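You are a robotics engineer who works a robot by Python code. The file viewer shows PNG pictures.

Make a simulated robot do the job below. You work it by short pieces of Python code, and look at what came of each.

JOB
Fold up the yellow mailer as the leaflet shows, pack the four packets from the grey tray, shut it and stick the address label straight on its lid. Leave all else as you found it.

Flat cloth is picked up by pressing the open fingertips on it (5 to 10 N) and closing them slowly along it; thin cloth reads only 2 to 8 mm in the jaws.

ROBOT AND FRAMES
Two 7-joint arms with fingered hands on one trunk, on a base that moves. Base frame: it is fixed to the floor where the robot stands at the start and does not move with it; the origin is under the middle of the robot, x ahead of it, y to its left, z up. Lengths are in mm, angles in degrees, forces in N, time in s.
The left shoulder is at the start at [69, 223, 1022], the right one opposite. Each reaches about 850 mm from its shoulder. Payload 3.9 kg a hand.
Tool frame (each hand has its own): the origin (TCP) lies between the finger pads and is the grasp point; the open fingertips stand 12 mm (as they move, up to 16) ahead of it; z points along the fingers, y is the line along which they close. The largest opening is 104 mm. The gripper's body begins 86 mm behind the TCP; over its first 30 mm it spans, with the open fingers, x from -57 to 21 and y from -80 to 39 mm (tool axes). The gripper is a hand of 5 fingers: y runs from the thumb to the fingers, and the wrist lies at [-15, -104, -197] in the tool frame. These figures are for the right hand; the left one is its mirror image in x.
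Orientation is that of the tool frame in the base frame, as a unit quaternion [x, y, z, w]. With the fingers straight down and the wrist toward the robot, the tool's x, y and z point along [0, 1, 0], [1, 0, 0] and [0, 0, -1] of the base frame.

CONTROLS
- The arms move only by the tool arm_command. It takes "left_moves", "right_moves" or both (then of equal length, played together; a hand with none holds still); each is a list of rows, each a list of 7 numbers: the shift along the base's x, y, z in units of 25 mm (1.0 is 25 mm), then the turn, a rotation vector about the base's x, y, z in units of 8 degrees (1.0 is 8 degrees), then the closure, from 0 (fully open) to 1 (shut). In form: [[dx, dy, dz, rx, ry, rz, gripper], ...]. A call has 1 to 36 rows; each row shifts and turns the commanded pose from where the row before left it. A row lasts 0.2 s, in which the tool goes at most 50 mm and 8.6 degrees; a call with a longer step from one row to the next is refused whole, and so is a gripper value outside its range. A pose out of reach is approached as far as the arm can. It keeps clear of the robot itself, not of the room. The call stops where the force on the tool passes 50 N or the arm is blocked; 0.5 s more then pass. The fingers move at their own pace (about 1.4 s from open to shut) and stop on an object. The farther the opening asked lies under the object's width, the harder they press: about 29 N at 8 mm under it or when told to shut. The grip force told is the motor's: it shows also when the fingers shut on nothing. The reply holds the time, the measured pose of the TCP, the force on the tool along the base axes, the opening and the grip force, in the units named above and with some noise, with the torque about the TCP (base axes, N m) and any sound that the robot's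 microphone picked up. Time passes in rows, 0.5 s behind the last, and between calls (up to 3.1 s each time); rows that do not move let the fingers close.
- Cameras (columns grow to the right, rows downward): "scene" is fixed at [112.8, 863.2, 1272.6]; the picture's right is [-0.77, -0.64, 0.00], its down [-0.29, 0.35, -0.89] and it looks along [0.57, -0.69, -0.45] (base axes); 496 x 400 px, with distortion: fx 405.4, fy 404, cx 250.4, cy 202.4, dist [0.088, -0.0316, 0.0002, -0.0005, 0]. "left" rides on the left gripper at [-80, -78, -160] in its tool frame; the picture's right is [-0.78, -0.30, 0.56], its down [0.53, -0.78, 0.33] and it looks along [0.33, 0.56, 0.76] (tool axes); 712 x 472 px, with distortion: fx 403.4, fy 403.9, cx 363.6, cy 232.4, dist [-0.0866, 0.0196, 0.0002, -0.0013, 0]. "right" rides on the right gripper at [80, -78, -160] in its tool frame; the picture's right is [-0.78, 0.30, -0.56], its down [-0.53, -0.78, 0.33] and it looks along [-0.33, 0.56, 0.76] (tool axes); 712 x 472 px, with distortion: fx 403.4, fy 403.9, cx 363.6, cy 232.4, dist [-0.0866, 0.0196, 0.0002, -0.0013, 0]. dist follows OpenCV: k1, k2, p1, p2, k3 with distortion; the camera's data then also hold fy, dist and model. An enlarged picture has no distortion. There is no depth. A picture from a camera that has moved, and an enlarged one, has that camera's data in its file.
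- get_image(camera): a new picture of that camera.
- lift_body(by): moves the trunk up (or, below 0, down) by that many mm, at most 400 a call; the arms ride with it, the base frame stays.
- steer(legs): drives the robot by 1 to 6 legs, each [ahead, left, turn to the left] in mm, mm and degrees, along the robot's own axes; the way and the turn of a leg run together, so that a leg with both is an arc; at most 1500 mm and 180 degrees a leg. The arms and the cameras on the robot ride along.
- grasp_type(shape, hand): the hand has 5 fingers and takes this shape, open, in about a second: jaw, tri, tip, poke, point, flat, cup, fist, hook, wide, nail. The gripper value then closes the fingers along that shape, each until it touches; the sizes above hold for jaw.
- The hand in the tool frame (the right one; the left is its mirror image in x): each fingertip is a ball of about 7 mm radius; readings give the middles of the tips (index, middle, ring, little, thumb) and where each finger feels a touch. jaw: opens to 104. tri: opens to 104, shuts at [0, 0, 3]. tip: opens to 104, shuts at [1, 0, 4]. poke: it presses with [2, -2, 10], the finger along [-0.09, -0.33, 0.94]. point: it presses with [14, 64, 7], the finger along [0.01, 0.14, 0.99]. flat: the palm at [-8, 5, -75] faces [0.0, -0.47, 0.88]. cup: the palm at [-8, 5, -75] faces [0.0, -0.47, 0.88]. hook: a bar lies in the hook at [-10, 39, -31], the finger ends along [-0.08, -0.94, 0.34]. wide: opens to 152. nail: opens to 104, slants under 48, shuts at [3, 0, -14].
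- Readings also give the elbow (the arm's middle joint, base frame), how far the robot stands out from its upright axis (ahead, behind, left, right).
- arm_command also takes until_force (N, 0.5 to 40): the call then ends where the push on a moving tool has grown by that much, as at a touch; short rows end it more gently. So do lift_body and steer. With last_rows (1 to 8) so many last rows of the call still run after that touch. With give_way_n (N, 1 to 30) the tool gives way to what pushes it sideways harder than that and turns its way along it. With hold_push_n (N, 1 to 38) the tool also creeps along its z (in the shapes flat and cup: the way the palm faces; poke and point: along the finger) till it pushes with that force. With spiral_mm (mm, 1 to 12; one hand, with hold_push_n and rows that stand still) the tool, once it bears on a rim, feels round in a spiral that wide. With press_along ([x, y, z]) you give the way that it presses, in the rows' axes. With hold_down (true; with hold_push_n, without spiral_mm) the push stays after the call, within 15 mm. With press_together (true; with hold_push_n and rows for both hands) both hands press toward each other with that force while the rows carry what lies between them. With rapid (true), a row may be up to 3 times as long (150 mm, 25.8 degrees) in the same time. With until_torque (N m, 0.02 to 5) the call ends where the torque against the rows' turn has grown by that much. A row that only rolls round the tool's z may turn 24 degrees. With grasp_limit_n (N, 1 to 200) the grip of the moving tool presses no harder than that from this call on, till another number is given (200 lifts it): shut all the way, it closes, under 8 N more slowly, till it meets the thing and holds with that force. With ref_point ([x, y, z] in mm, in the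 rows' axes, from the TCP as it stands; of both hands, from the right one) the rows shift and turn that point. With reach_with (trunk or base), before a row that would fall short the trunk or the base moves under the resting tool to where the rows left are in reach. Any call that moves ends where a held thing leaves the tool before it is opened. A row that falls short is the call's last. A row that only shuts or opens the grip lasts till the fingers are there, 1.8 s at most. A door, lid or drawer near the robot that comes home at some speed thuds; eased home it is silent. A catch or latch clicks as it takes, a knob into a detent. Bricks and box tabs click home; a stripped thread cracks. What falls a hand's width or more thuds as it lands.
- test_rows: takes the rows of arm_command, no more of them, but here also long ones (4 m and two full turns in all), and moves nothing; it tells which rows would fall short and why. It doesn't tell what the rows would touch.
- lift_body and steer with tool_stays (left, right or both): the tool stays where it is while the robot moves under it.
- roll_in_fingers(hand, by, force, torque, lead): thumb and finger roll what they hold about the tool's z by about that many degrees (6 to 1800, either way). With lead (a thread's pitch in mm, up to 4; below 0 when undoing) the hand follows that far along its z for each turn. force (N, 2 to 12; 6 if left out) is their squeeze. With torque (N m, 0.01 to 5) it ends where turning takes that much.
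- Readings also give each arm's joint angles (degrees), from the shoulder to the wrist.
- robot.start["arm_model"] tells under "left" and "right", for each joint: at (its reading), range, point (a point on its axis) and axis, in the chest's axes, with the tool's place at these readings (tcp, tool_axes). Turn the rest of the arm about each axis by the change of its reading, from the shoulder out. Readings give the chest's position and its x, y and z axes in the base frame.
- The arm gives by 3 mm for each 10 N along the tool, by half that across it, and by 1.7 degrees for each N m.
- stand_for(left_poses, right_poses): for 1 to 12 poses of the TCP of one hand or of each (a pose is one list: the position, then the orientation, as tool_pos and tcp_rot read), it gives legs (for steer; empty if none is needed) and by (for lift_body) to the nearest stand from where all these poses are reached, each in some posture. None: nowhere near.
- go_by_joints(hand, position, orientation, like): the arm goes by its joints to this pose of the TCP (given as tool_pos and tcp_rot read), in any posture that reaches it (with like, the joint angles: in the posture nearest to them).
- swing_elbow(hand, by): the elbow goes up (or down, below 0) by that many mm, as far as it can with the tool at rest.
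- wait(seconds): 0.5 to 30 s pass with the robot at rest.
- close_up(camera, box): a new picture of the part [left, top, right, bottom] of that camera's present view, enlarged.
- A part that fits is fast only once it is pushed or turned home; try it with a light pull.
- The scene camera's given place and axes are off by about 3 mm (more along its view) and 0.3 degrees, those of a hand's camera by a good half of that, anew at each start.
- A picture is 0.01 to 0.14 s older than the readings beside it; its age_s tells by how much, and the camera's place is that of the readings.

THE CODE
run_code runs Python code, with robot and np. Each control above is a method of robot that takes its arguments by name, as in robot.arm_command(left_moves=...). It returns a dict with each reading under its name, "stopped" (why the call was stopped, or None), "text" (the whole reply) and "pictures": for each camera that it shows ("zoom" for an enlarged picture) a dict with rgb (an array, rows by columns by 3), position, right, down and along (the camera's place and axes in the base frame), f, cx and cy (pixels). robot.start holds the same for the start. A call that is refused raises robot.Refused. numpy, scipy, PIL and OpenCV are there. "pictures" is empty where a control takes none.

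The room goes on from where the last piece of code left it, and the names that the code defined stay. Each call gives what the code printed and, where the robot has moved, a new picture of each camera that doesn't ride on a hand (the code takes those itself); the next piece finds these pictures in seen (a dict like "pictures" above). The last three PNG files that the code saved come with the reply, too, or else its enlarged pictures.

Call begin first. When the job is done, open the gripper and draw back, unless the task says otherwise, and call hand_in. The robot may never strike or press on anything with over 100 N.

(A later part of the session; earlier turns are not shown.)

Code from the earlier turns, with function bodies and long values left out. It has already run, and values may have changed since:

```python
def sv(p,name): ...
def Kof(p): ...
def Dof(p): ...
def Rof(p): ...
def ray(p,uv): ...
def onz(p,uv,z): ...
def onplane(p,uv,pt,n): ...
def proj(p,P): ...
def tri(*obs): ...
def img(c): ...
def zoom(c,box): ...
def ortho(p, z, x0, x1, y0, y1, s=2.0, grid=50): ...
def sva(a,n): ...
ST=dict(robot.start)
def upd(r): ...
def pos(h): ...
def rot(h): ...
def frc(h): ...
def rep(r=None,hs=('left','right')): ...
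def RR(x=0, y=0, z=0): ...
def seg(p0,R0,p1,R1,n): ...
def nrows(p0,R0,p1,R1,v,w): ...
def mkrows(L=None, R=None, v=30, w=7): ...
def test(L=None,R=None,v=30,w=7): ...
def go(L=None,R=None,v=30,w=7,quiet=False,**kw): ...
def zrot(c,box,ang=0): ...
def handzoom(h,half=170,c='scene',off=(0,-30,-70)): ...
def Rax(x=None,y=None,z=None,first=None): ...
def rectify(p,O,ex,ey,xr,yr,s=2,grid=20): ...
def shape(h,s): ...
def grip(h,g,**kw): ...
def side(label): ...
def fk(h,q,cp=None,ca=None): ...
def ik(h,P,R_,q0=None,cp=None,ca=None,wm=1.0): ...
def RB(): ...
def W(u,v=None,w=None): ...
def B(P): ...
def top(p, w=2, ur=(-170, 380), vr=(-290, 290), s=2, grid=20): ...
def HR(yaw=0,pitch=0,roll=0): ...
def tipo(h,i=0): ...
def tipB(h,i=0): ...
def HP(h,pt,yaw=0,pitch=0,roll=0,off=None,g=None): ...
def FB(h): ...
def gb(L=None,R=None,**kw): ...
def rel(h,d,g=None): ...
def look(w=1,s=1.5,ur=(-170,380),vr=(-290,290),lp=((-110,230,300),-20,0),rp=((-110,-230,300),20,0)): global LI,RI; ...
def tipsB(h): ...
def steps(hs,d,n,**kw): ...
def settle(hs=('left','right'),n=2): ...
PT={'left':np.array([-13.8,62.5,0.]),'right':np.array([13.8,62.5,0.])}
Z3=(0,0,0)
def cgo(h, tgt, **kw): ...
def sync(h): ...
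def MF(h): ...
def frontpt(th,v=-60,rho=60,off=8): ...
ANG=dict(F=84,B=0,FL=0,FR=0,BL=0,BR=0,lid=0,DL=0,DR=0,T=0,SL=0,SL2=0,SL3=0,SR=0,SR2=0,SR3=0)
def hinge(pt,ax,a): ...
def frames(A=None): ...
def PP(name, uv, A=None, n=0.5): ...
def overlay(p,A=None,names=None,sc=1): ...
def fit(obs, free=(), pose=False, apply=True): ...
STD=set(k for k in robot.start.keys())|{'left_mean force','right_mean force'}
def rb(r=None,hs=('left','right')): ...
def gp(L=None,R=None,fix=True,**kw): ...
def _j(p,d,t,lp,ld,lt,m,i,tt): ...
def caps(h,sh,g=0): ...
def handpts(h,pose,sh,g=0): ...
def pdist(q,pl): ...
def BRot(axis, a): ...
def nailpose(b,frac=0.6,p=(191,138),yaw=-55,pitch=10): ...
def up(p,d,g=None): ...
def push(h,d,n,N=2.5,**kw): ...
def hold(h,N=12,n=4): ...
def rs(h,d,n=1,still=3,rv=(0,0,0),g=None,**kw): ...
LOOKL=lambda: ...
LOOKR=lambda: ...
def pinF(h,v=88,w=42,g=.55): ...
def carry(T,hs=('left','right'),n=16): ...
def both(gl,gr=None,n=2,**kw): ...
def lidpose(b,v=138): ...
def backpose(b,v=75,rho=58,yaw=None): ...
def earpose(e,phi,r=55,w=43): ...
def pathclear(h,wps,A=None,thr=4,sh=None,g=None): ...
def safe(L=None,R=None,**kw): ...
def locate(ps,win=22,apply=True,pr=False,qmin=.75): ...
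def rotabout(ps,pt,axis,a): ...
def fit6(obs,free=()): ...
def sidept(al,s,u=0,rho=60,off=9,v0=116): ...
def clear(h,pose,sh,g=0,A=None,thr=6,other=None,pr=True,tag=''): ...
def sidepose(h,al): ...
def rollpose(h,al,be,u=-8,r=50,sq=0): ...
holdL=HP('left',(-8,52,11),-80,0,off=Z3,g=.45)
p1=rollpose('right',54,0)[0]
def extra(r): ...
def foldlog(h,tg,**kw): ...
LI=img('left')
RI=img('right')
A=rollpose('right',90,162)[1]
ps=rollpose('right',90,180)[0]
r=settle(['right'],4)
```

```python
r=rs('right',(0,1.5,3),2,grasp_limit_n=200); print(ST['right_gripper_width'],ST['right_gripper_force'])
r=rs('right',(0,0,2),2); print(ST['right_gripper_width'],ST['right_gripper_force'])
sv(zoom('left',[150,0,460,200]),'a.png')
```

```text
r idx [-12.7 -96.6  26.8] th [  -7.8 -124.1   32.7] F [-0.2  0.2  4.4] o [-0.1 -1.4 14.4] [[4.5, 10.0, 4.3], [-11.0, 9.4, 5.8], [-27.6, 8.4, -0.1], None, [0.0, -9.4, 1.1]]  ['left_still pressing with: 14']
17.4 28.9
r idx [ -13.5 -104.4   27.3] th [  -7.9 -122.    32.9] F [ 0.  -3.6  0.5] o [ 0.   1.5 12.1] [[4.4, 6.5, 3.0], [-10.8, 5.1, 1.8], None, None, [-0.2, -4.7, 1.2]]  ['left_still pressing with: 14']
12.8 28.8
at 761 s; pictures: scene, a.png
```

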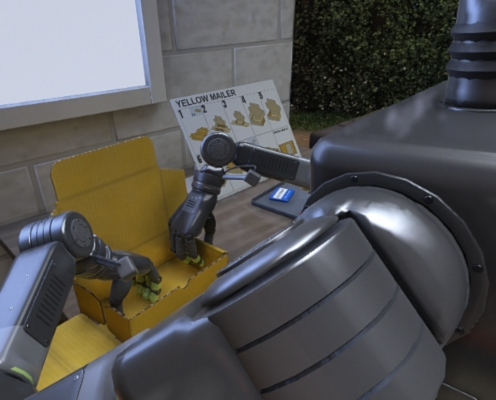

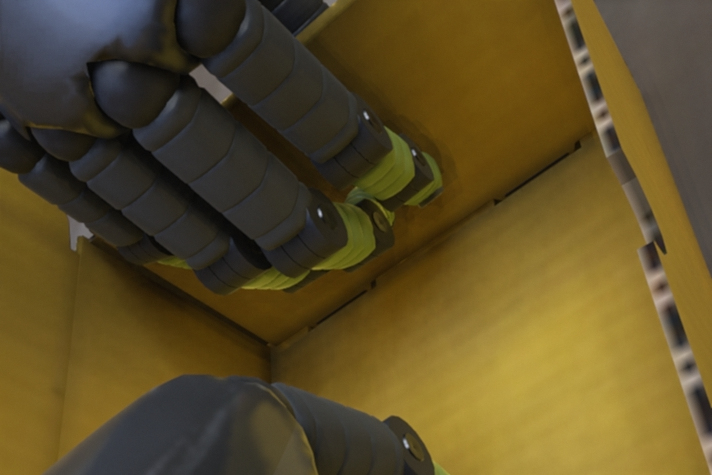

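```python
print(ST['text'][-700:])
r=rs('right',(0,-1.5,-2),2); print(ST['right_gripper_width'],ST['right_gripper_force'],extra(r))
r=rs('right',(0,0,-2),2); print(ST['right_gripper_width'],ST['right_gripper_force'],extra(r))
sv(zoom('left',[265,40,425,150]),'a.png'); sv(zoom('right',[190,200,400,380]),'b.png')
```

```text
.04, -0.06]
right_gripper_width: 12.8
right_gripper_force: 28.8
right_shape: jaw
right_fingertips: [[5.4, 10.2, 2.5], [-11.4, 11.0, 2.8], [-26.6, 10.9, -1.5], [-41.8, 12.8, -12.0], [-0.2, -8.0, -0.6]]
right_touch: [[4.4, 6.5, 3.0], [-10.8, 5.1, 1.8], -, -, [-0.2, -4.7, 1.2]]
right_joint angles: [53.6, 27.3, -46.5, 89.0, 73.4, -87.5, -47.3]
right_elbow: [414.1, 137.5, 931.0]
right joints allow a turn about the tool's z of: [120.0, -140.0]
trunk travel left (down, up): [-235.0, 156.0]
robot x, y, heading: [153.5, 500.3, -0.2]
stands out: [550.0, 400.0, 451.0, 441.0]
chest position: [147.8, 500.5, 1120.2]
chest axes: [[0.9961, -0.0035, -0.0883], [0.0036, 1.0, 0.0009], [0.0883, -0.0012, 0.9961]]
r idx [ -13.7 -103.3   27.3] th [  -8.  -121.5   31.6] F [ 0.1 -2.8  4.1] o [ 0.8  0.6 14.1] [[4.7, 6.1, 4.3], [-10.7, 6.3, 3.9], [-27.2, 5.4, -0.8], None, [0.2, -4.5, 0.1]]  ['left_still pressing with: 14']
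9.9 29.3 []
r idx [ -13.8 -103.2   27.1] th [  -8.1 -121.4   31.4] F [ 0.6 -2.8  6.1] o [-0.8  0.9 13. ] [[4.8, 5.1, 4.0], [-11.1, 5.2, 2.6], [-26.9, 4.5, -0.8], None, [-0.9, -3.9, 0.0]]  ['left_still pressing with: 14']
9.9 29.0 []
at 764 s; pictures: scene, a.png, b.png
```

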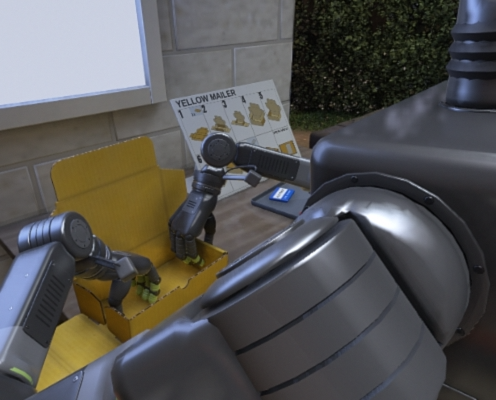

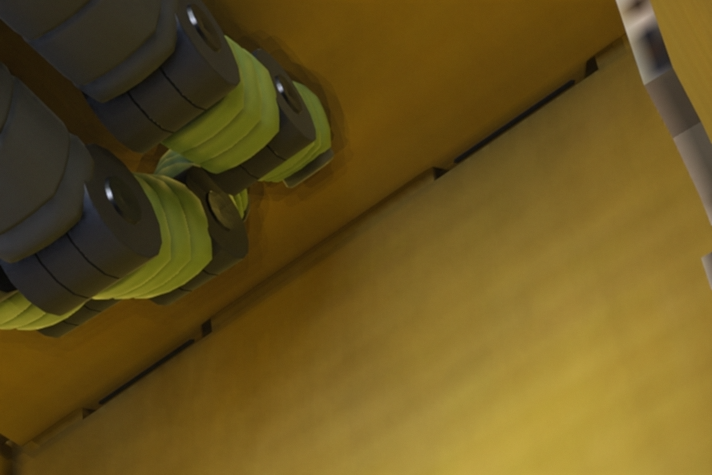

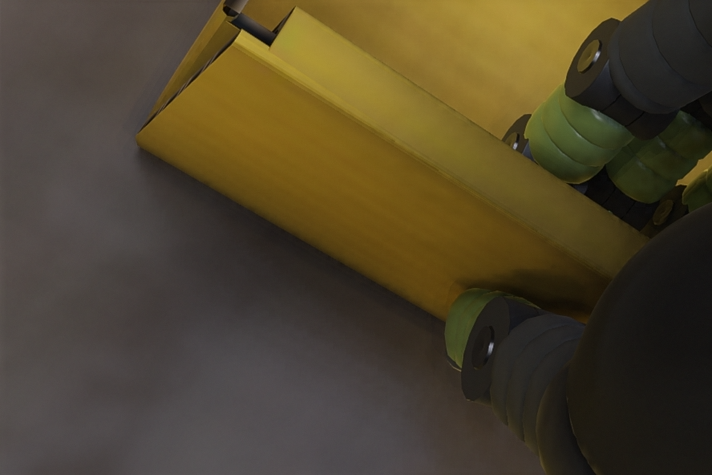

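```python
r=rs('right',(0,0,2),3,g=.75); print(ST['right_gripper_width'],extra(r))
r=rs('right',(0,0,0),2,g=.6); print(ST['right_gripper_width'],extra(r))
r=rs('right',(0,0,85),8); print(extra(r))
sv(zoom('left',[150,0,460,200]),'a.png'); RI=img('right'); sva(overlay(RI,{'SR':90,'SR2':90,'SR3':90}),'b.png')
```

```text
r idx [-13.1 -93.6  23.2] th [  -7.3 -132.5   30.5] F [0.1 0.3 0.1] o [-1.2  1.2 13.9] None  ['left_still pressing with: 14', 'heard: click, click, click, click']
28.5 ['heard: click, click, click, click']
r idx [-13.4 -85.4  22.2] th [  -8.4 -141.3   32.7] F [ 0.1 -0.3 -0.1] o [-1.3  2.3 13. ] None  ['left_still pressing with: 14']
42.7 []
r idx [-13.  -85.9 106.6] th [  -8.1 -141.8  117.1] F [-0.3 -0.3 -0.2] o [-1.3  0.7 13.4] None  ['left_still pressing with: 14']
[]
at 771 s; pictures: scene, a.png, b.png
```

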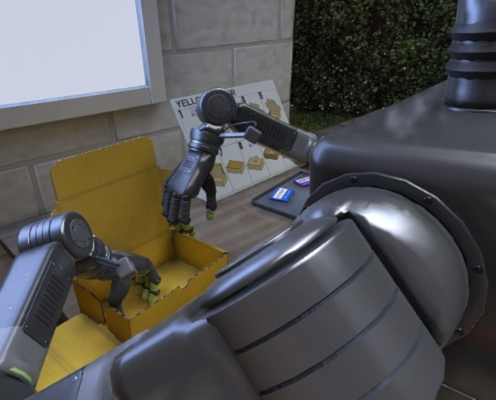

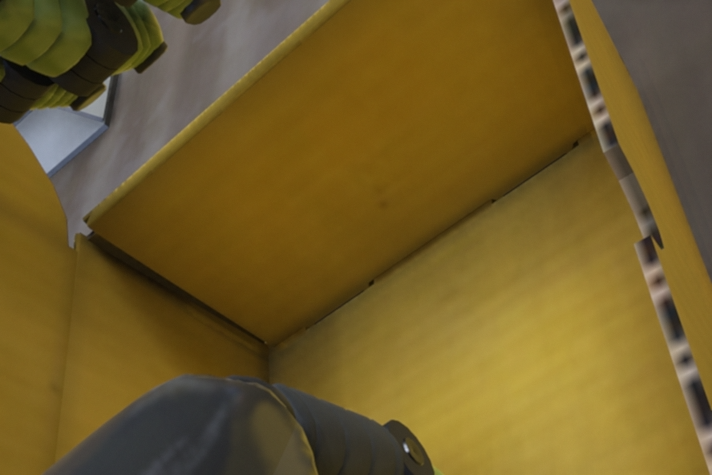

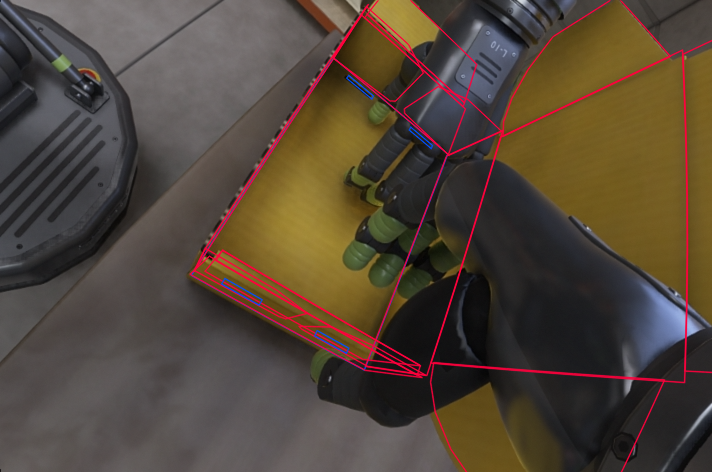

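```python
ANG.update(SR=90,SR2=90,SR3=90)
gb(L=rel('left',(0,0,115)),v=12)
safe(L=[rel('left',(-50,30,20)),HP('left',(-50,290,190),-65,5,off=Z3)])
LI=img('left');RI=img('right'); locate([LI,RI],win=8,pr=True); sva(overlay(LI),'a.png'); sva(overlay(RI),'b.png')
```

```text
> stopped in row 3 (left hand): the held thing left the tool; the commanded pose is now the measured one
  left idx [-7.6 19.  14.6] th [-14.   90.3  15.9] F [ 0.3 -0.  -0.2] w 56.0 q [51, 30, -51, 94, 72, -71, -33]
  CLEAR? left (0, 1, 5, ['FL:th0 1i'])
  CLEAR? left (0, 2, 5, ['FL:th1 -5i'])
  CLEAR? left (0, 3, 5, ['FL:th2 -8i'])
  CLEAR? left (0, 4, 5, ['FL:th2 -8i'])
  CLEAR? left (0, 5, 5, ['FL:th2 -2o'])
  CLEAR? left (1, 5, 18, ['FL:mid2 1i'])
Traceback (most recent call last):
  File "code79", line 4, in <module>
    safe(L=[rel('left',(-50,30,20)),HP('left',(-50,290,190),-65,5,off=Z3)])
    ~~~~^^^^^^^^^^^^^^^^^^^^^^^^^^^^^^^^^^^^^^^^^^^^^^^^^^^^^^^^^^^^^^^^^^^
  File "code55", line 16, in safe
    if not ok: raise RuntimeError('path not clear')
               ^^^^^^^^^^^^^^^^^^^^^^^^^^^^^^^^^^^^
RuntimeError: path not clear
at 772 s; pictures: scene
```

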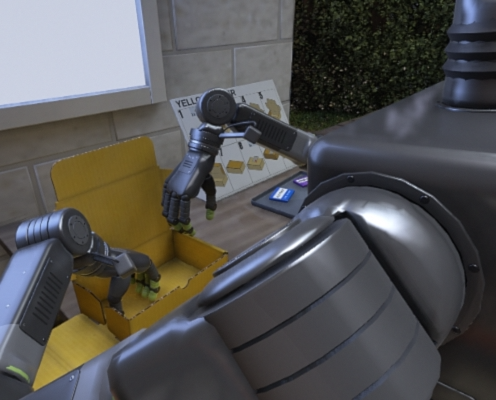

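```python
gb(L=rel('left',(0,0,110)),v=12)
safe(L=[rel('left',(-50,30,20)),HP('left',(-50,290,190),-65,5,off=Z3)])
LI=img('left');RI=img('right'); locate([LI,RI],win=8,pr=True); sva(overlay(LI),'a.png'); sva(overlay(RI),'b.png')
```

```text
left idx [ -8.2  17.  123.4] th [-14.7  88.3 124.7] F [0.2 0.2 0.3] w 56.0 q [61, 30, -47, 100, 78, -82, -24]
  left idx [-40.7 256.8 188.7] th [-65.5 323.9 184.4] F [-0.5 -0.2 -0.4] w 56.0 q [43, 68, -21, 109, 102, -78, -33]
[ 39 109] 0.84 [0.7 1. ] | [  39 -109] 0.45 [-2.3  1. ] | [-39 109] 0.76 [0.7 1.3] | [ -39 -109] 0.51 [-1.7  2.3] | [ 39 109] 0.89 [-1.   0.3] | [  39 -109] 0.77 [-3.   6.7] | [-39 109] 0.86 [-2.   0.7] | [ -39 -109] 0.36 [8.  5.7] | shift [-1.6  1.1] -0.57 n 5 res 5.9
at 779 s; pictures: scene, a.png, b.png
```

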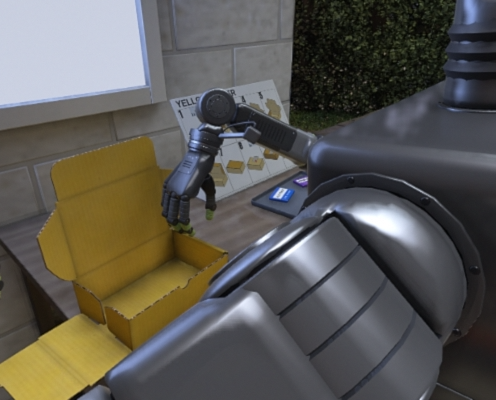

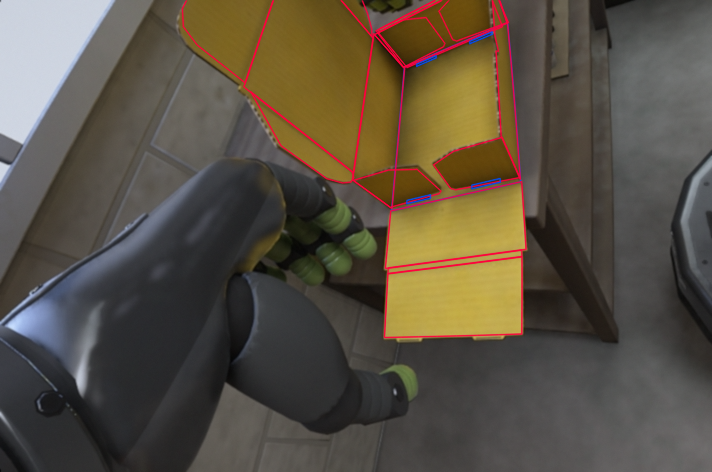

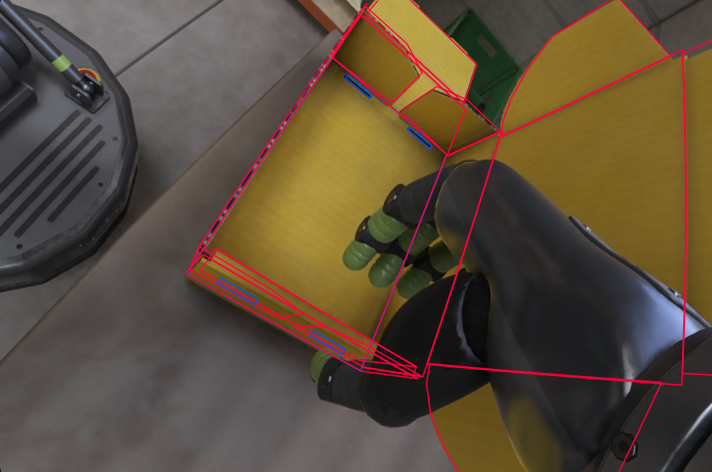

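```python
ANG['DL']=28
holdR=HP('right',(-6,12,11),80,0,off=Z3,g=0)
shape('left','point')
def dlpose(dl,lid,b):
    A={'DL':dl,'lid':lid,'B':b}; return HP('left',PP('DL',(232,150),A,9),-25,50,0,off=PT['left']),A
path=[(45,2,86),(28,2,86),(12,-6,84),(-2,-14,82),(-15,-15,82),(-27,-15,82)]
for x in path:
    ps,A=dlpose(*x); A['DL']=min(A['DL'],28); print(x,clear('left',ps,'point',0,A,other=('right',holdR,'jaw',0),pr=False),ik('left',ps[0],ps[1])[:2])
safe(R=[up(holdR,(0,0,100),0),up(holdR,12)])
r=gb(R=rel('right',(0,0,-20)),v=3,until_force=3); hold('right',18)
p1=dlpose(*path[0])[0]
safe(L=[up(p1,(-40,20,0)),p1])
for x in path[1:]: foldlog('left',dlpose(*x)[0],v=5)
LI=img('left');RI=img('right'); A=dlpose(*path[-1])[1]; sva(np.hstack([overlay(LI,A),overlay(RI,A)]),'a.png')
```

```text
(45, 2, 86) [] (array([ -0.3,  13.3,   1.8, 123.7,  46.5, -35.1, -27.4]), np.float64(0.0013560259202740435))
(28, 2, 86) ['DL:idx2 1i'] (array([  1.1,  15.8,   1.9, 121.7,  48.4, -34. , -27. ]), np.float64(0.0014682816498394603))
(12, -6, 84) ['DL:idx2 1i'] (array([  6.2,  16.6,   1.3, 116.3,  50.3, -34. , -28.2]), np.float64(0.001119013722841954))
(-2, -14, 82) ['DL:idx2 1i'] (array([ 10.7,  20.8,  -3.1, 110.1,  51. , -29.3, -25.8]), np.float64(0.0069093587472522245))
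(-15, -15, 82) ['DL:idx2 1i'] (array([ 12.4,  20.7,  -3.9, 107.3,  52.5, -28.5, -27.5]), np.float64(0.005208036032976818))
(-27, -15, 82) ['DL:idx2 1i'] (array([ 13.7,  19.6,  -4. , 105.2,  53.7, -28.4, -29.8]), np.float64(0.0032200389353408436))
  right idx [-1.  69.7 21.3] th [-16.1 -46.1  21.6] F [-0.1 -0.1 -0.1] w 103.6 q [51, 16, -49, 88, 64, -76, -31]
  > right_touch: [-, [-10.7, 60.7, 11.1], -, -, -]
  > stopped in row 7 (right hand): the force on the tool changed by as much as was asked; the commanded pose now lies on the row's line, as far along as the tool got
  right idx [-1.5 71.9  8.6] th [-16.6 -43.9   8.9] F [0.1 0.5 1. ] w 103.4 q [50, 16, -50, 87, 64, -75, -32]
  > right_still pressing with: 18
  > right_touch: [-, [-8.7, 60.4, 11.8], -, -, [0.4, -60.0, 8.0]]
  right idx [-0.7 72.3  9.2] th [-15.8 -44.3   7.2] F [-2.7 -3.3 17.2] w 103.7 q [49, 16, -49, 87, 64, -73, -34]
  > right_still pressing with: 18
  > right_touch: [-, [-8.9, 61.8, 11.2], -, -, [2.2, -61.6, 7.8]]
  left idx [ 43.8 130.9 160. ] th [  4.9 144.3 153.1] F [-0.2 -0.4  0.8] w 0.0 q [1, 30, -9, 123, 29, -24, 1]
[ 54.9 140.9 160.2] th [ 16.1 154.7 153.5] F [ 0.4  0.2 -0.1] o [-2.4 -4.6 18.1] t [] w 0.0 gf 0.0 []
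[ 81.7 148.8 159.1] th [ 43.4 161.9 153.3] F [-1.1 -0.4 -0.1] o [-2.3 -3.7 18.7] t [0] w 95.9 gf 0.0 []
[110.8 149.9 155.1] th [ 72.  163.9 147.8] F [-1.8 -0.   0.4] o [-2.5 -4.6 18.6] t [0] w 0.0 gf 0.1 []
[122.3 151.8 149.1] th [ 83.4 165.7 141.8] F [-1.9 -0.2  0.8] o [-2.  -4.4 18.7] t [0] w 0.0 gf 0.1 []
[128.7 150.8 145.4] th [ 89.8 163.4 139.5] F [-1.6  0.8  1.3] o [-2.4 -4.2 18.6] t [0] w 96.2 gf 0.0 []
at 806 s; pictures: scene, a.png
```

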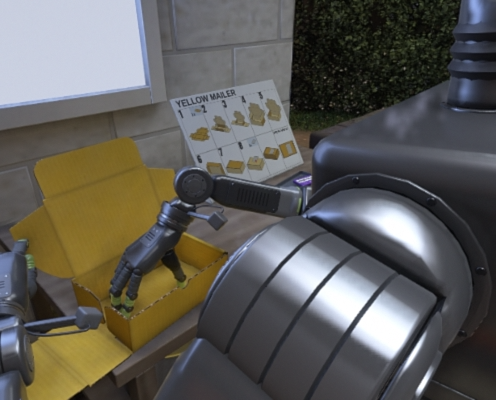

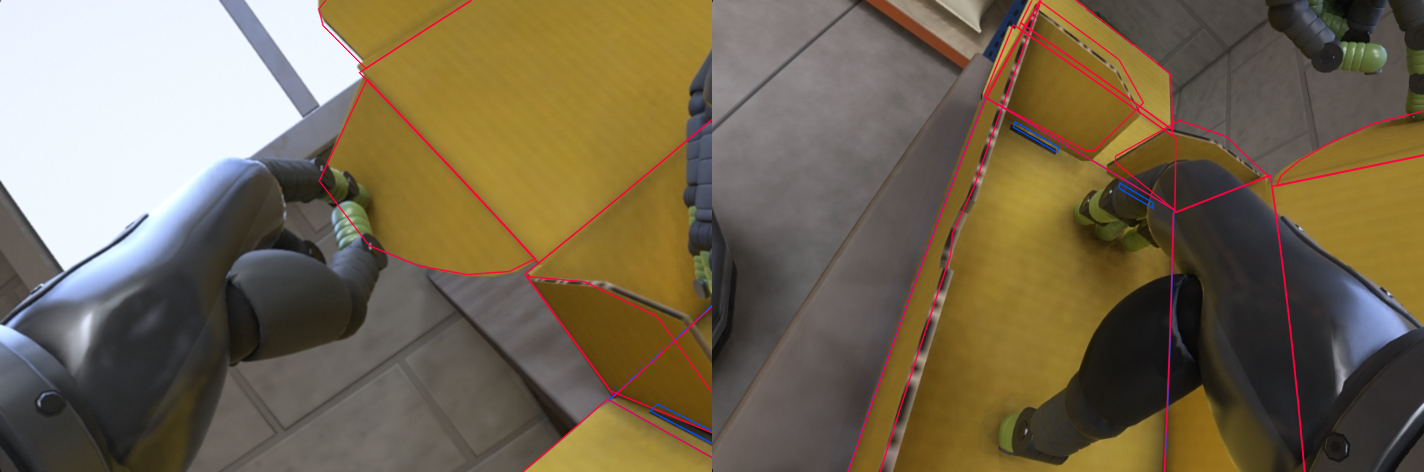

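```python
cgo('left',[dlpose(-2,-14,82)[0],dlpose(0,0,86)[0],dlpose(30,2,86)[0]],v=8)
ANG.update(DL=0,lid=0,B=85)
gp(L=[rel('left',(-40,40,0)),HP('left',(20,310,150),-75,10,off=Z3)])
LI=img('left');RI=img('right'); sva(overlay(LI),'a.png'); sva(overlay(RI),'b.png')
```

```text
> right_still pressing with: 18
  > right_touch: [-, [-9.1, 61.6, 11.8], -, -, [4.4, -63.0, 8.1]]
  left idx [ 23.3 248.3 160.6] th [ 10.1 281.6 180.8] F [ 0.5 -0.1 -0.4] w 96.2 q [52, 55, -28, 83, 104, -86, -59]
at 821 s; pictures: scene, a.png, b.png
```

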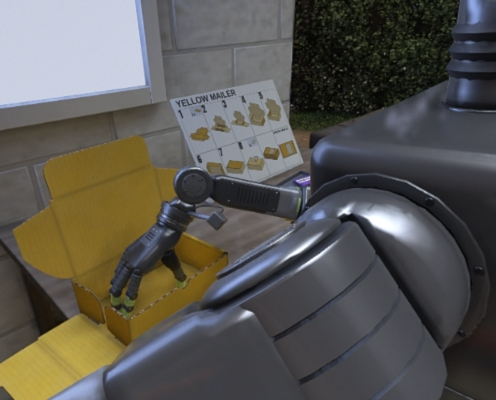

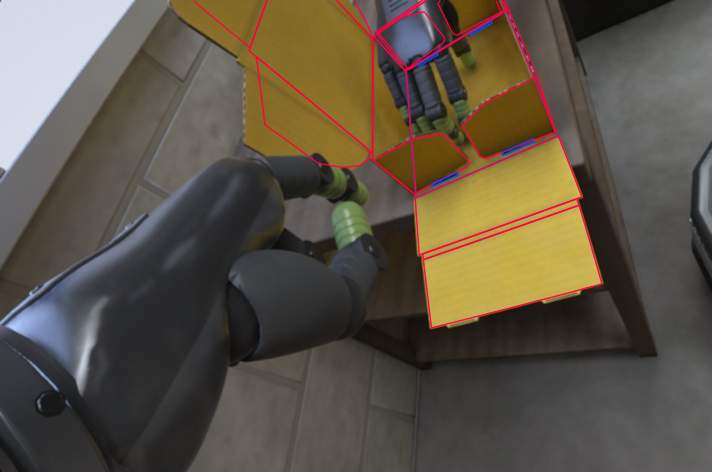

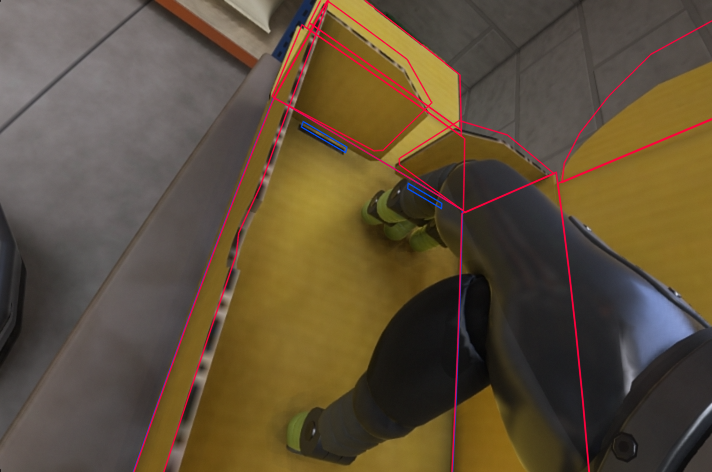

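```python
ANG.update(DL=-6,lid=-8)
def sideposeL(al):
    rho=np.interp(al,[0,20,60],[126,118,58]); return HP('left',sidept(al,1,-8,rho),-np.interp(al,[25,90],[65,80]),np.interp(al,[0,25,90],[48,40,33]),0,off=PT['left']),{'SL':max(al,0)}
for al in(-12,0,20,40,60,93):
    ps,A=sideposeL(al); print(al,clear('left',ps,'point',0,A,pr=False),ik('left',ps[0],ps[1])[:2])
p1=sideposeL(-12)[0]
safe(L=[up(p1,(-20,80,130)),up(p1,(-20,70,0)),p1])
for al in(0,20,40,55,70,82,90,93): foldlog('left',sideposeL(al)[0],v=6)
LI=img('left');RI=img('right'); A={'SL':90}; sva(np.hstack([overlay(LI,A),overlay(RI,A)]),'a.png')
for al in(75,55,48): foldlog('left',sideposeL(al)[0],v=8)
ANG['SL']=64
gp(L=rel('left',(-20,100,45)))
```

```text
-12 [] (array([  19.5,   33.4,   -6.2,   51.8,  124.9,  -79.6, -109.9]), np.float64(0.0007642152682331251))
0 ['SL3:idx1 -7i'] (array([  17.6,   36.7,   -7.1,   58.3,  127.8,  -77. , -106.1]), np.float64(0.0035655866554342194))
20 ['SL3:idx1 -8i'] (array([ 13.9,  44.8, -10. ,  75.5, 127.1, -66.3, -94.1]), np.float64(0.004966469180209024))
40 ['SL2:idx2 5o', 'SL3:idx1 -1o'] (array([ 17.5,  47.2, -16.5,  82.7, 124.4, -61.6, -87.1]), np.float64(0.005493801619247057))
60 ['SL:idx2 0o', 'SL2:idx2 4o', 'SL3:idx1 5o'] (array([ 23.1,  45.4, -22.7,  82.9, 120.9, -62. , -84.6]), np.float64(0.0013498287861993584))
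93 ['FL:idx2 1o', 'SL:idx2 1o'] (array([ 29.9,  41.2, -24.4,  82.1, 113.3, -68.9, -79. ]), np.float64(0.0006038854674607587))
  > right_still pressing with: 18
  > right_touch: [-, [-9.4, 61.1, 10.9], -, -, [3.5, -62.8, 8.0]]
  left idx [ -7.8 236.4 -33.5] th [-28.4 271.4 -39.5] F [-0.3 -1.   0.7] w 96.2 q [19, 35, -10, 52, 129, -78, -111]
[ -7.9 243.5  -8.5] th [-29.2 279.5 -13.5] F [-0.3  0.4  0. ] o [-1.5 -3.4 18.4] t [] w 0.0 gf 0.1 []
[ -8.  228.7  34.8] th [-29.  266.2  32.2] F [-0.2 -0.1 -0.9] o [-1.6 -3.  18.2] t [0] w 0.0 gf 0.0 []
[ -6.9 191.1  50.9] th [-27.  227.3  52.6] F [ 0.1  1.3 -0.9] o [-1.8 -3.  18.1] t [0] w 0.0 gf 0.1 []
[ -7.4 163.   50.5] th [-25.1 200.3  53.5] F [-0.   1.6 -1. ] o [-1.8 -3.3 17.7] t [0] w 0.0 gf 0.1 []
[ -7.7 146.8  53. ] th [-22.7 183.8  58. ] F [-0.1  2.1 -0.8] o [-1.8 -2.7 18.4] t [0] w 96.3 gf 0.1 []
[ -7.7 133.5  58.8] th [-19.5 173.4  62.8] F [ 0.1  1.5 -0.7] o [-2.1 -3.5 18.4] t [0] w 0.0 gf 0.0 []
[ -8.  126.2  59.5] th [-19.2 166.1  64.6] F [-0.3  1.7 -0.6] o [-1.9 -3.1 18.1] t [0] w 0.0 gf 0.1 []
[ -9.1 124.6  60.7] th [-20.1 163.3  66.7] F [-0.   3.2  1. ] o [-1.7 -3.6 18.4] t [0] w 95.8 gf 0.1 []
[ -9.2 138.9  55.8] th [-21.6 179.6  60.3] F [-0.   0.7 -0.1] o [-1.7 -2.6 18.3] t [0] w 0.2 gf 0.0 []
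[ -9.6 159.2  47.6] th [-25.5 198.8  50.7] F [-0.1  0.   0.1] o [-1.3 -2.5 18.1] t [] w 95.9 gf 0.1 []
[ -8.4 170.2  51.6] th [-25.4 209.5  53.9] F [-0.  -0.1  0.3] o [-1.1 -2.1 17.4] t [] w 95.9 gf 0.1 []
  > right_still pressing with: 18
  > right_touch: [-, [-8.7, 60.9, 12.7], -, -, [3.9, -63.3, 8.3]]
  left idx [-28.3 271.1  96.7] th [-45.4 310.3  99. ] F [-0.3  0.3  0.5] w 95.9 q [15, 54, -7, 80, 129, -74, -87]
at 855 s; pictures: scene, a.png
```

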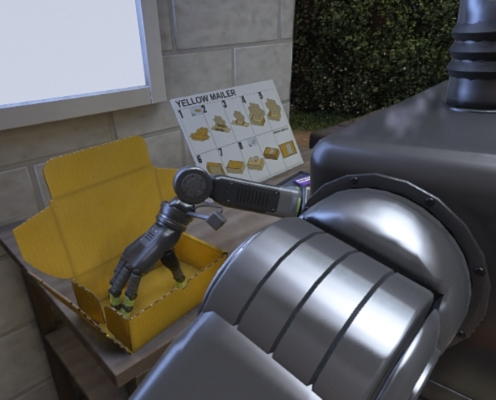

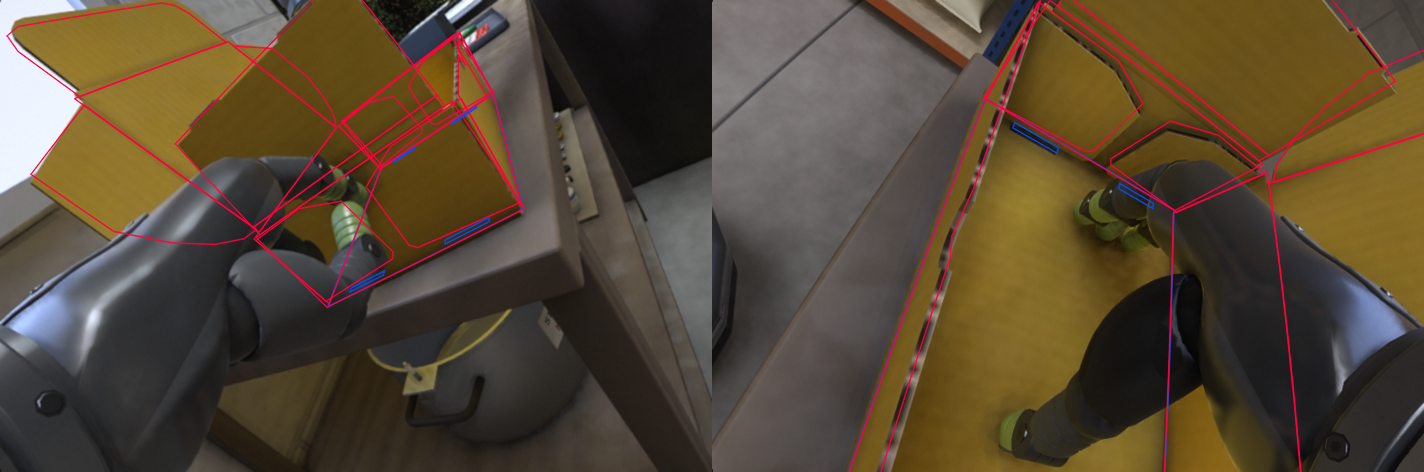

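```python
gb(R=rel('right',(0,0,18)),v=8); grip('right',.45)
holdR=HP('right',(-8,-46,11),80,0,off=Z3,g=.45); clear('right',holdR,'jaw',.45,thr=10)
gp(R=up(holdR,12,.45),v=12)
r=gb(R=rel('right',(0,0,-20)),v=3,until_force=3); hold('right',14)
gp(L=rel('left',(0,25,15))); shape('left','jaw'); grip('left',.41,grasp_limit_n=200)
p1=rollpose('left',52,0)[0]
safe(L=[up(p1,(0,25,10),.41),p1])
for al,be in[(66,0),(80,0),(90,0),(90,25),(90,45),(90,70),(90,90),(90,105)]: foldlog('left',rollpose('left',al,be)[0],v=6)
LI=img('left');RI=img('right'); A=rollpose('left',90,105)[1]; sva(np.hstack([overlay(LI,A),overlay(RI,A)]),'a.png')
```

```text
right idx [-1.1 70.2 15.2] th [-16.5 -45.9  16.5] F [-0.3 -0.1  0.1] w 98.6 q [50, 16, -49, 88, 63, -75, -31]
 right jaw | base:mid2 -1i, SR3:th0 8o, table:mid2 0
  right idx [ -8.1 -10.6  19.6] th [-14.4 -81.1  20.8] F [ 0.2 -0.2 -0.3] w 56.8 q [49, 23, -46, 92, 68, -77, -35]
  > right_touch: [-, [-8.6, 34.7, 12.7], -, -, -]
  > stopped in row 6 (right hand): the force on the tool changed by as much as was asked; the commanded pose now lies on the row's line, as far along as the tool got
  right idx [ -8.7 -10.1   8.7] th [-15.  -80.6   9.7] F [ 0.1 -0.1  1.5] w 56.3 q [48, 23, -46, 91, 68, -76, -36]
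  > right_still pressing with: 14
  > right_touch: [[10.0, 38.5, 11.4], [-8.2, 33.2, 12.2], -, -, [2.8, -41.3, 10.9]]
  right idx [-7.9 -9.7  8.6] th [-13.8 -80.9   9.1] F [-1.9 -0.5 13.9] w 56.3 q [48, 23, -46, 91, 68, -76, -37]
  > right_still pressing with: 14
  > right_touch: [-, [-7.9, 34.7, 12.8], -, -, [4.0, -41.3, 11.5]]
  left idx [-28.5 295.9 111.2] th [-45.6 335.1 113.4] F [-0.1 -0.5  0. ] w 95.9 q [17, 56, -5, 76, 130, -78, -87]
  > right_still pressing with: 14
  > right_touch: [-, [-7.9, 35.2, 12.5], -, -, [3.6, -40.6, 11.3]]
  left idx [-16.4 200.   95.1] th [ -9.2 242.5  32.3] F [-0.5  0.2  0.5] w 62.7 q [35, 36, -17, 58, 133, -96, -95]
[-14.6 174.1 114.8] th [ -7.7 216.1  51.7] F [-0.1  0.   0. ] o [-1.7  0.2 13.1] t [] w 62.7 gf 0.1 []
[-13.  147.3 126.4] th [ -7.  188.7  61.7] F [ 0.4  0.5 -0.1] o [-1.2 -0.4 13.8] t [0] w 62.2 gf 0.1 []
[-14.5 123.8 129.2] th [ -8.5 165.2  64.5] F [-0.2  0.4 -0.2] o [-1.   0.1 13.8] t [0] w 63.1 gf 0.1 []
[-13.6 101.5 128.6] th [ -7.1 143.   64.3] F [-0.3  1.8 -0.1] o [-1.6 -0.2 14.1] t [0] w 62.8 gf 0.0 []
[-12.5  83.7 121.3] th [ -6.1 125.1  56.4] F [0.1 2.5 1.1] o [-1.2  0.  13.9] t [1] w 63.1 gf 0.0 []
[-14.2  68.8 103.9] th [ -7.5 126.2  51. ] F [-0.4  1.3  1.3] o [-0.6 -0.  14.5] t [1] w 65.2 gf 0.0 []
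[-13.8  59.6  87.4] th [ -6.8 125.2  48. ] F [0.2 0.9 1.3] o [-0.4  0.2 13.6] t [1] w 62.1 gf 0.0 []
[-14.5  64.2  71.1] th [ -8.5 123.6  45.4] F [0.3 2.6 1.4] o [-1.6 -0.2 14. ] t [1, 4] w 50.2 gf 0.5 []
at 885 s; pictures: scene, a.png
```

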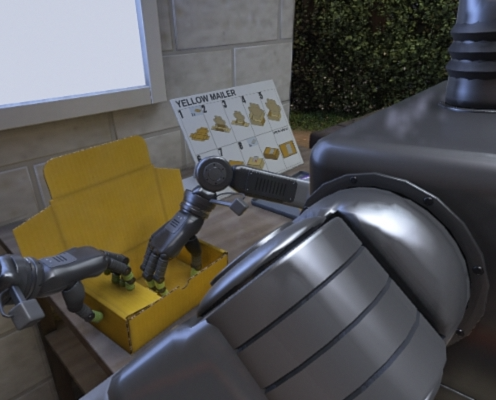

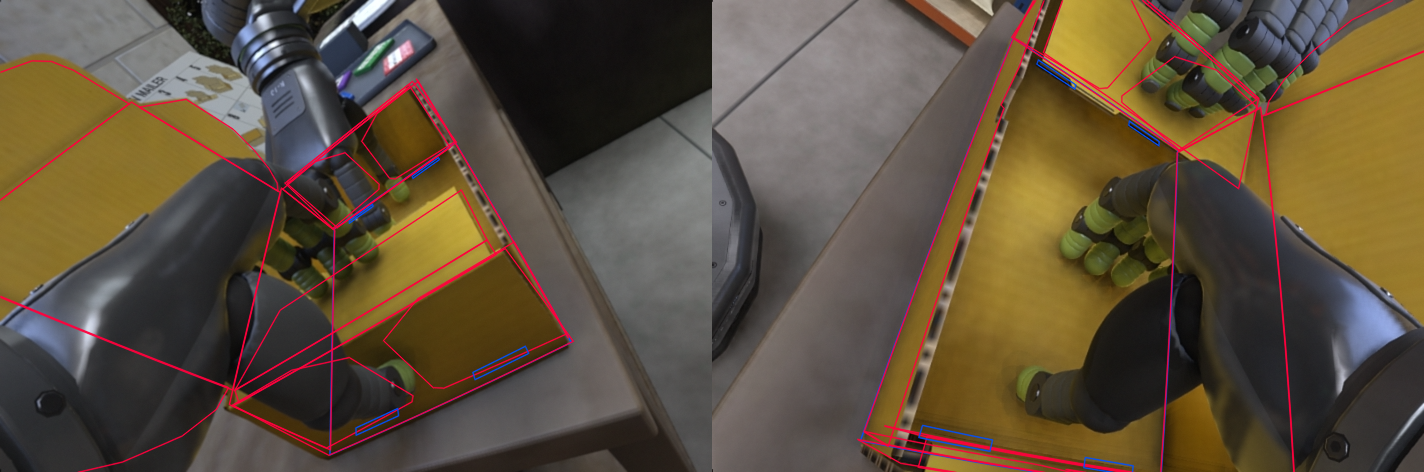

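```python
for al,be,r_ in[(90,120,52),(90,135,54),(90,150,55),(90,162,55)]: foldlog('left',rollpose('left',al,be,r=r_)[0],v=4)
ps=rollpose('left',90,162,r=55)[0]
r=rs('left',(0,4,2),3,g=.85); print(ST['left_gripper_width'],ST['left_gripper_force'])
r=rs('left',(0,2,2),3,g=1.0); print(ST['left_gripper_width'],ST['left_gripper_force'])
sv(zoom('right',[280,0,560,200]),'a.png')
```

```text
[-13.4  61.   56.5] th [ -7.  125.1  39. ] F [-0.3 -0.3  2.1] o [-0.7  0.5 14.4] t [1] w 51.8 gf 0.0 []
[-13.   66.6  43.6] th [ -7.3 124.3  38.2] F [-0.3  0.7  2.2] o [-0.6 -0.6 14.3] t [1, 2, 4] w 42.1 gf 0.4 []
[-11.5  74.6  32.7] th [ -6.8 123.9  34.2] F [-0.8  0.6  2.4] o [-0.2 -0.9 13.4] t [0, 1, 4] w 34.0 gf 1.1 []
[-13.1  85.   24.8] th [ -7.2 123.8  31.7] F [0.4 1.2 4.6] o [ 0.  -0.3 13.9] t [0, 1, 4] w 24.8 gf 2.2 []
l idx [-13.8  97.1  27.2] th [ -8.2 121.   32. ] F [ 0.   3.4 -0.1] o [-0.1 -0.6 14.6] [None, None, None, None, [0.7, -5.1, 0.4]]  ['right_still pressing with: 14', 'heard: click, click']
16.8 0.0
l idx [-10.4  98.4  28.7] th [ -6.5 117.3  32.1] F [-0.8 -0.  -1.8] o [-0.1 -0.3 14.5] [[-4.7, 7.0, 4.2], [10.6, 6.8, 4.3], [27.3, 5.6, 1.2], None, [0.6, -3.0, 0.7]]  ['right_still pressing with: 14']
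8.1 29.1
at 896 s; pictures: scene, a.png
```

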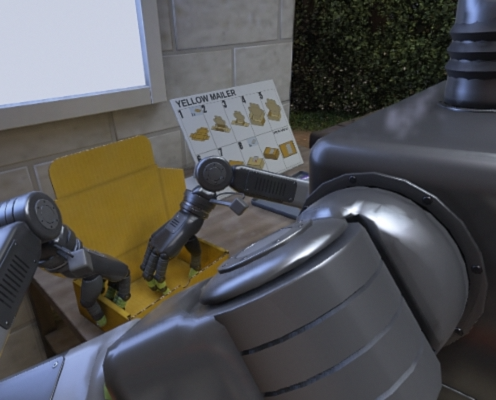

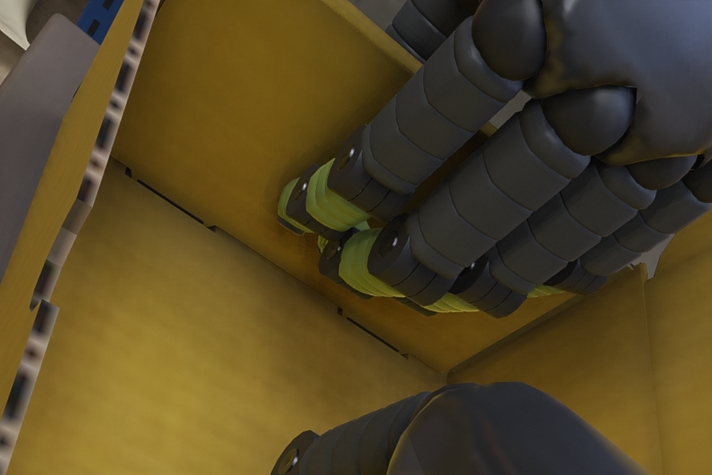

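```python
r=rs('left',(0,0,-1),3,g=.6); print(extra(r))
ANG.update(SL=90,SL2=90,SL3=90)
r=rs('left',(0,0,90),8); 
sv(zoom('right',[280,0,560,200]),'a.png')
for i in range(2):
    r=gb(R=(W(-8,-46,130),None,None),v=12)
    if not r['stopped']: break
safe(L=[rel('left',(-30,40,50)),HP('left',(-70,200,220),-45,0,off=Z3)],R=[rel('right',(-30,-40,50)),HP('right',(-70,-200,220),45,0,off=Z3)])
LI=img('left');RI=img('right'); sva(np.hstack([overlay(LI),overlay(RI)]),'b.png'); sva(np.hstack([LI['rgb'],RI['rgb']]),'c.png')
```

```text
l idx [-13.6  84.1  26.5] th [ -7.1 137.7  33.8] F [0.2 0.2 0.3] o [ 0.1 -0.5 14.3] None  ['right_still pressing with: 14']
[]
l idx [-12.4  82.9 115.9] th [ -5.9 136.5 123.2] F [ 0.  -0.1 -0.1] o [ 1.1 -0.8 13.8] None  ['right_still pressing with: 14']
  right idx [ -9.9 -10.2 117.6] th [-16.8 -83.3 118.9] F [-0.5  1.1  0.3] w 56.2 q [58, 23, -43, 98, 73, -87, -27]
  left idx [-54.5 176.6 217.1] th [-88.2 219.4 216.5] F [0.6 0.4 0.1] w 38.7 q [59, 60, -33, 126, 82, -84, 11]
  right idx [ -48.9 -170.1  215.2] th [ -96.8 -225.7  216.2] F [-1.3  0.8  0.2] w 56.3 q [54, 48, -24, 125, 76, -94, 10]
at 908 s; pictures: scene, a.png, b.png, c.png
```

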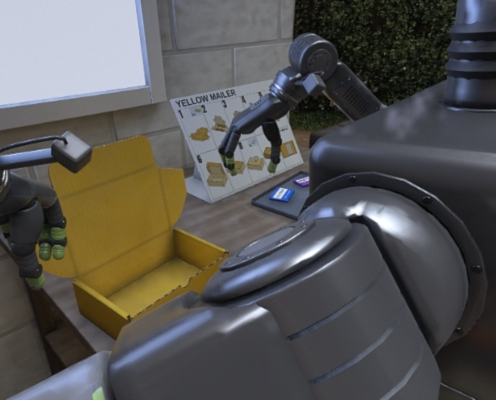

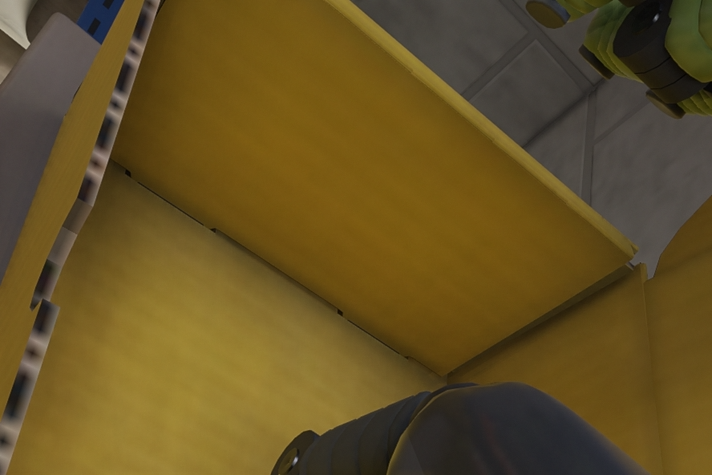

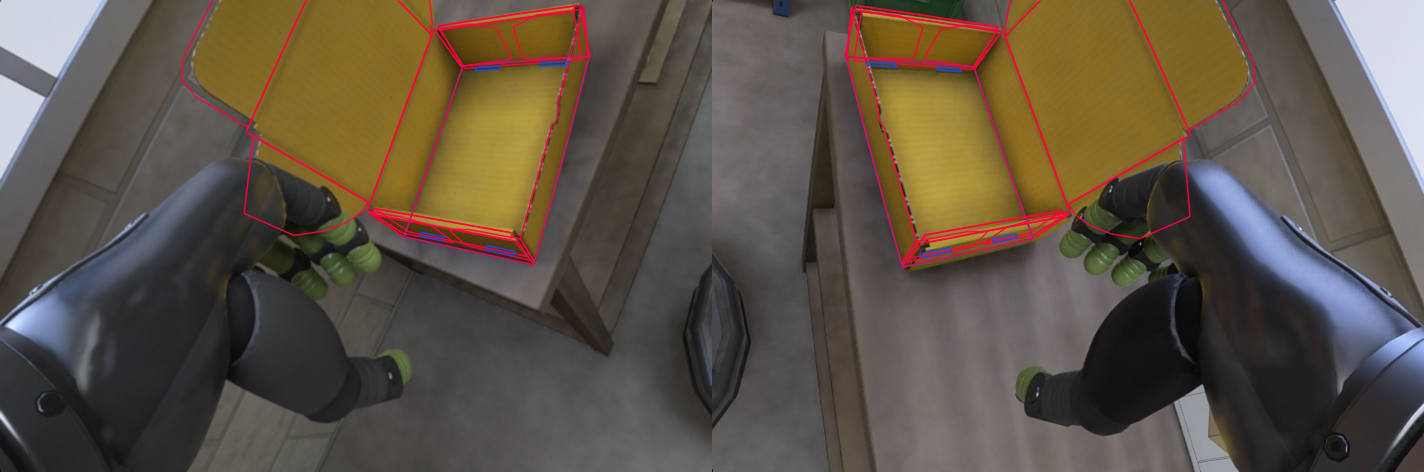

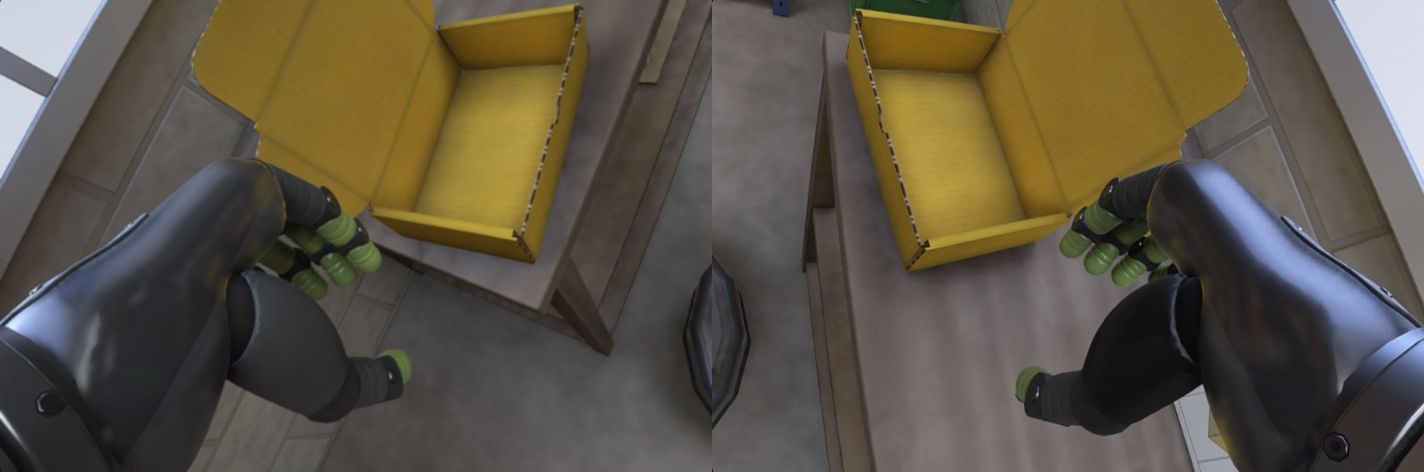

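```python
ANG.update(DL=-2,lid=-5,B=86,F=86)
def pinS(h,g=.6): s=1 if h=='left' else -1; return HP(h,(-14,s*114,45),-90*s,0,0,off=Z3,g=g)
pl,pr_=pinS('left'),pinS('right')
safe(L=[up(pl,(-10,0,90),.6),pl],R=[up(pr_,(-10,0,90),.6),pr_])
r=both(1.0,n=3,grasp_limit_n=12); rb(r)
carry({'o':np.array([648,372,762.]),'a':-4.0},n=20); r=settle(); rb(r)
both(.6,n=3)
gb(L=rel('left',(0,0,80)),R=rel('right',(0,0,80)),v=15)
safe(L=HP('left',(-70,200,220),-45,0,off=Z3),R=HP('right',(-70,-200,220),45,0,off=Z3))
LI=img('left');RI=img('right'); sva(np.hstack([overlay(LI),overlay(RI)]),'b.png')
```

```text
left idx [-18.9  86.8  41.5] th [-12.6 140.9  41. ] F [0.7 0.2 0. ] w 38.7 q [52, 37, -47, 94, 84, -79, -48]
  right idx [-19.3 -86.   42.1] th [ -14.6 -142.4   43.9] F [ 1.1  0.5 -0.2] w 43.0 q [50, 30, -41, 92, 79, -85, -49]
  > left_touch: [[-5.3, 7.4, 2.7], [11.3, 7.1, 3.8], [27.0, 5.9, 1.2], [42.6, 5.5, -11.2], [0.4, -3.1, 2.7]]
  > right_touch: [[4.9, 4.2, 4.7], [-11.2, 4.7, 3.2], [-28.3, 5.3, -0.8], [-43.5, 5.1, -12.4], [-0.2, -4.3, 1.3]]
  left idx [-18.1 101.2  41.1] th [-12.4 121.7  43.5] F [-0.  -1.6 -0.4] w 8.7 q [52, 37, -47, 94, 85, -79, -48]
  right idx [ -18.1 -102.7   42.2] th [ -13.5 -123.9   43.9] F [0.3 0.4 0.2] w 9.2 q [50, 30, -41, 92, 79, -85, -49]
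  > left_touch: [[-5.9, 7.3, 4.0], [10.8, 6.1, 4.7], [28.2, 6.7, 1.1], [41.6, 5.4, -12.2], [0.4, -3.4, 3.0]]
  > right_touch: [[5.4, 5.0, 2.5], [-10.7, 5.5, 4.1], [-28.3, 5.3, 0.0], [-43.5, 4.7, -12.0], [-0.3, -4.9, 3.3]]
  left idx [-20.2 101.7  40.3] th [-13.6 122.3  42.1] F [ 0.1 -1.9 -0.1] w 5.8 q [60, 17, -55, 81, 78, -78, -45]
  right idx [ -19.5 -104.6   44.4] th [ -13.8 -123.4   43.5] F [1.  1.2 1.4] w 6.6 q [45, 44, -32, 89, 88, -87, -61]
  > left_touch: [[-5.8, 6.9, 3.0], [10.6, 6.0, 4.0], [28.4, 6.6, 1.1], [42.0, 6.0, -12.6], [-0.1, -2.8, 3.1]]
  > right_touch: [[5.6, 4.7, 3.1], [-10.8, 5.1, 3.3], [-28.4, 4.5, -0.2], [-42.1, 5.4, -12.2], [-0.1, -4.5, 2.9]]
  left idx [-18.9 102.8  41.6] th [-14.  122.9  42.5] F [ 0.9 -1.7 -0.2] w 5.9 q [60, 17, -55, 81, 78, -78, -45]
  right idx [ -19.5 -104.5   44.2] th [ -13.9 -123.3   43.4] F [0.2 2.3 0.9] w 7.0 q [45, 44, -32, 89, 88, -87, -60]
  left idx [-19.1  86.3 121.7] th [-13.2 143.1 123.2] F [-0.4  0.2  0.7] w 40.6 q [67, 17, -52, 84, 81, -84, -39]
  right idx [-18.5 -84.7 122.8] th [ -13.1 -140.2  123.3] F [-0.5 -0.1 -0.3] w 40.4 q [53, 45, -30, 92, 91, -94, -53]
  left idx [-55.2 176.7 216.6] th [-91.3 221.  217.7] F [ 0.9 -0.7 -0.4] w 40.6 q [68, 34, -44, 119, 68, -91, 20]
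  right idx [ -55.  -173.3  216.6] th [ -90.5 -216.4  217.5] F [ 0.1  0.  -0.1] w 40.3 q [39, 71, -11, 117, 91, -82, -6]
at 926 s; pictures: scene, b.png
```

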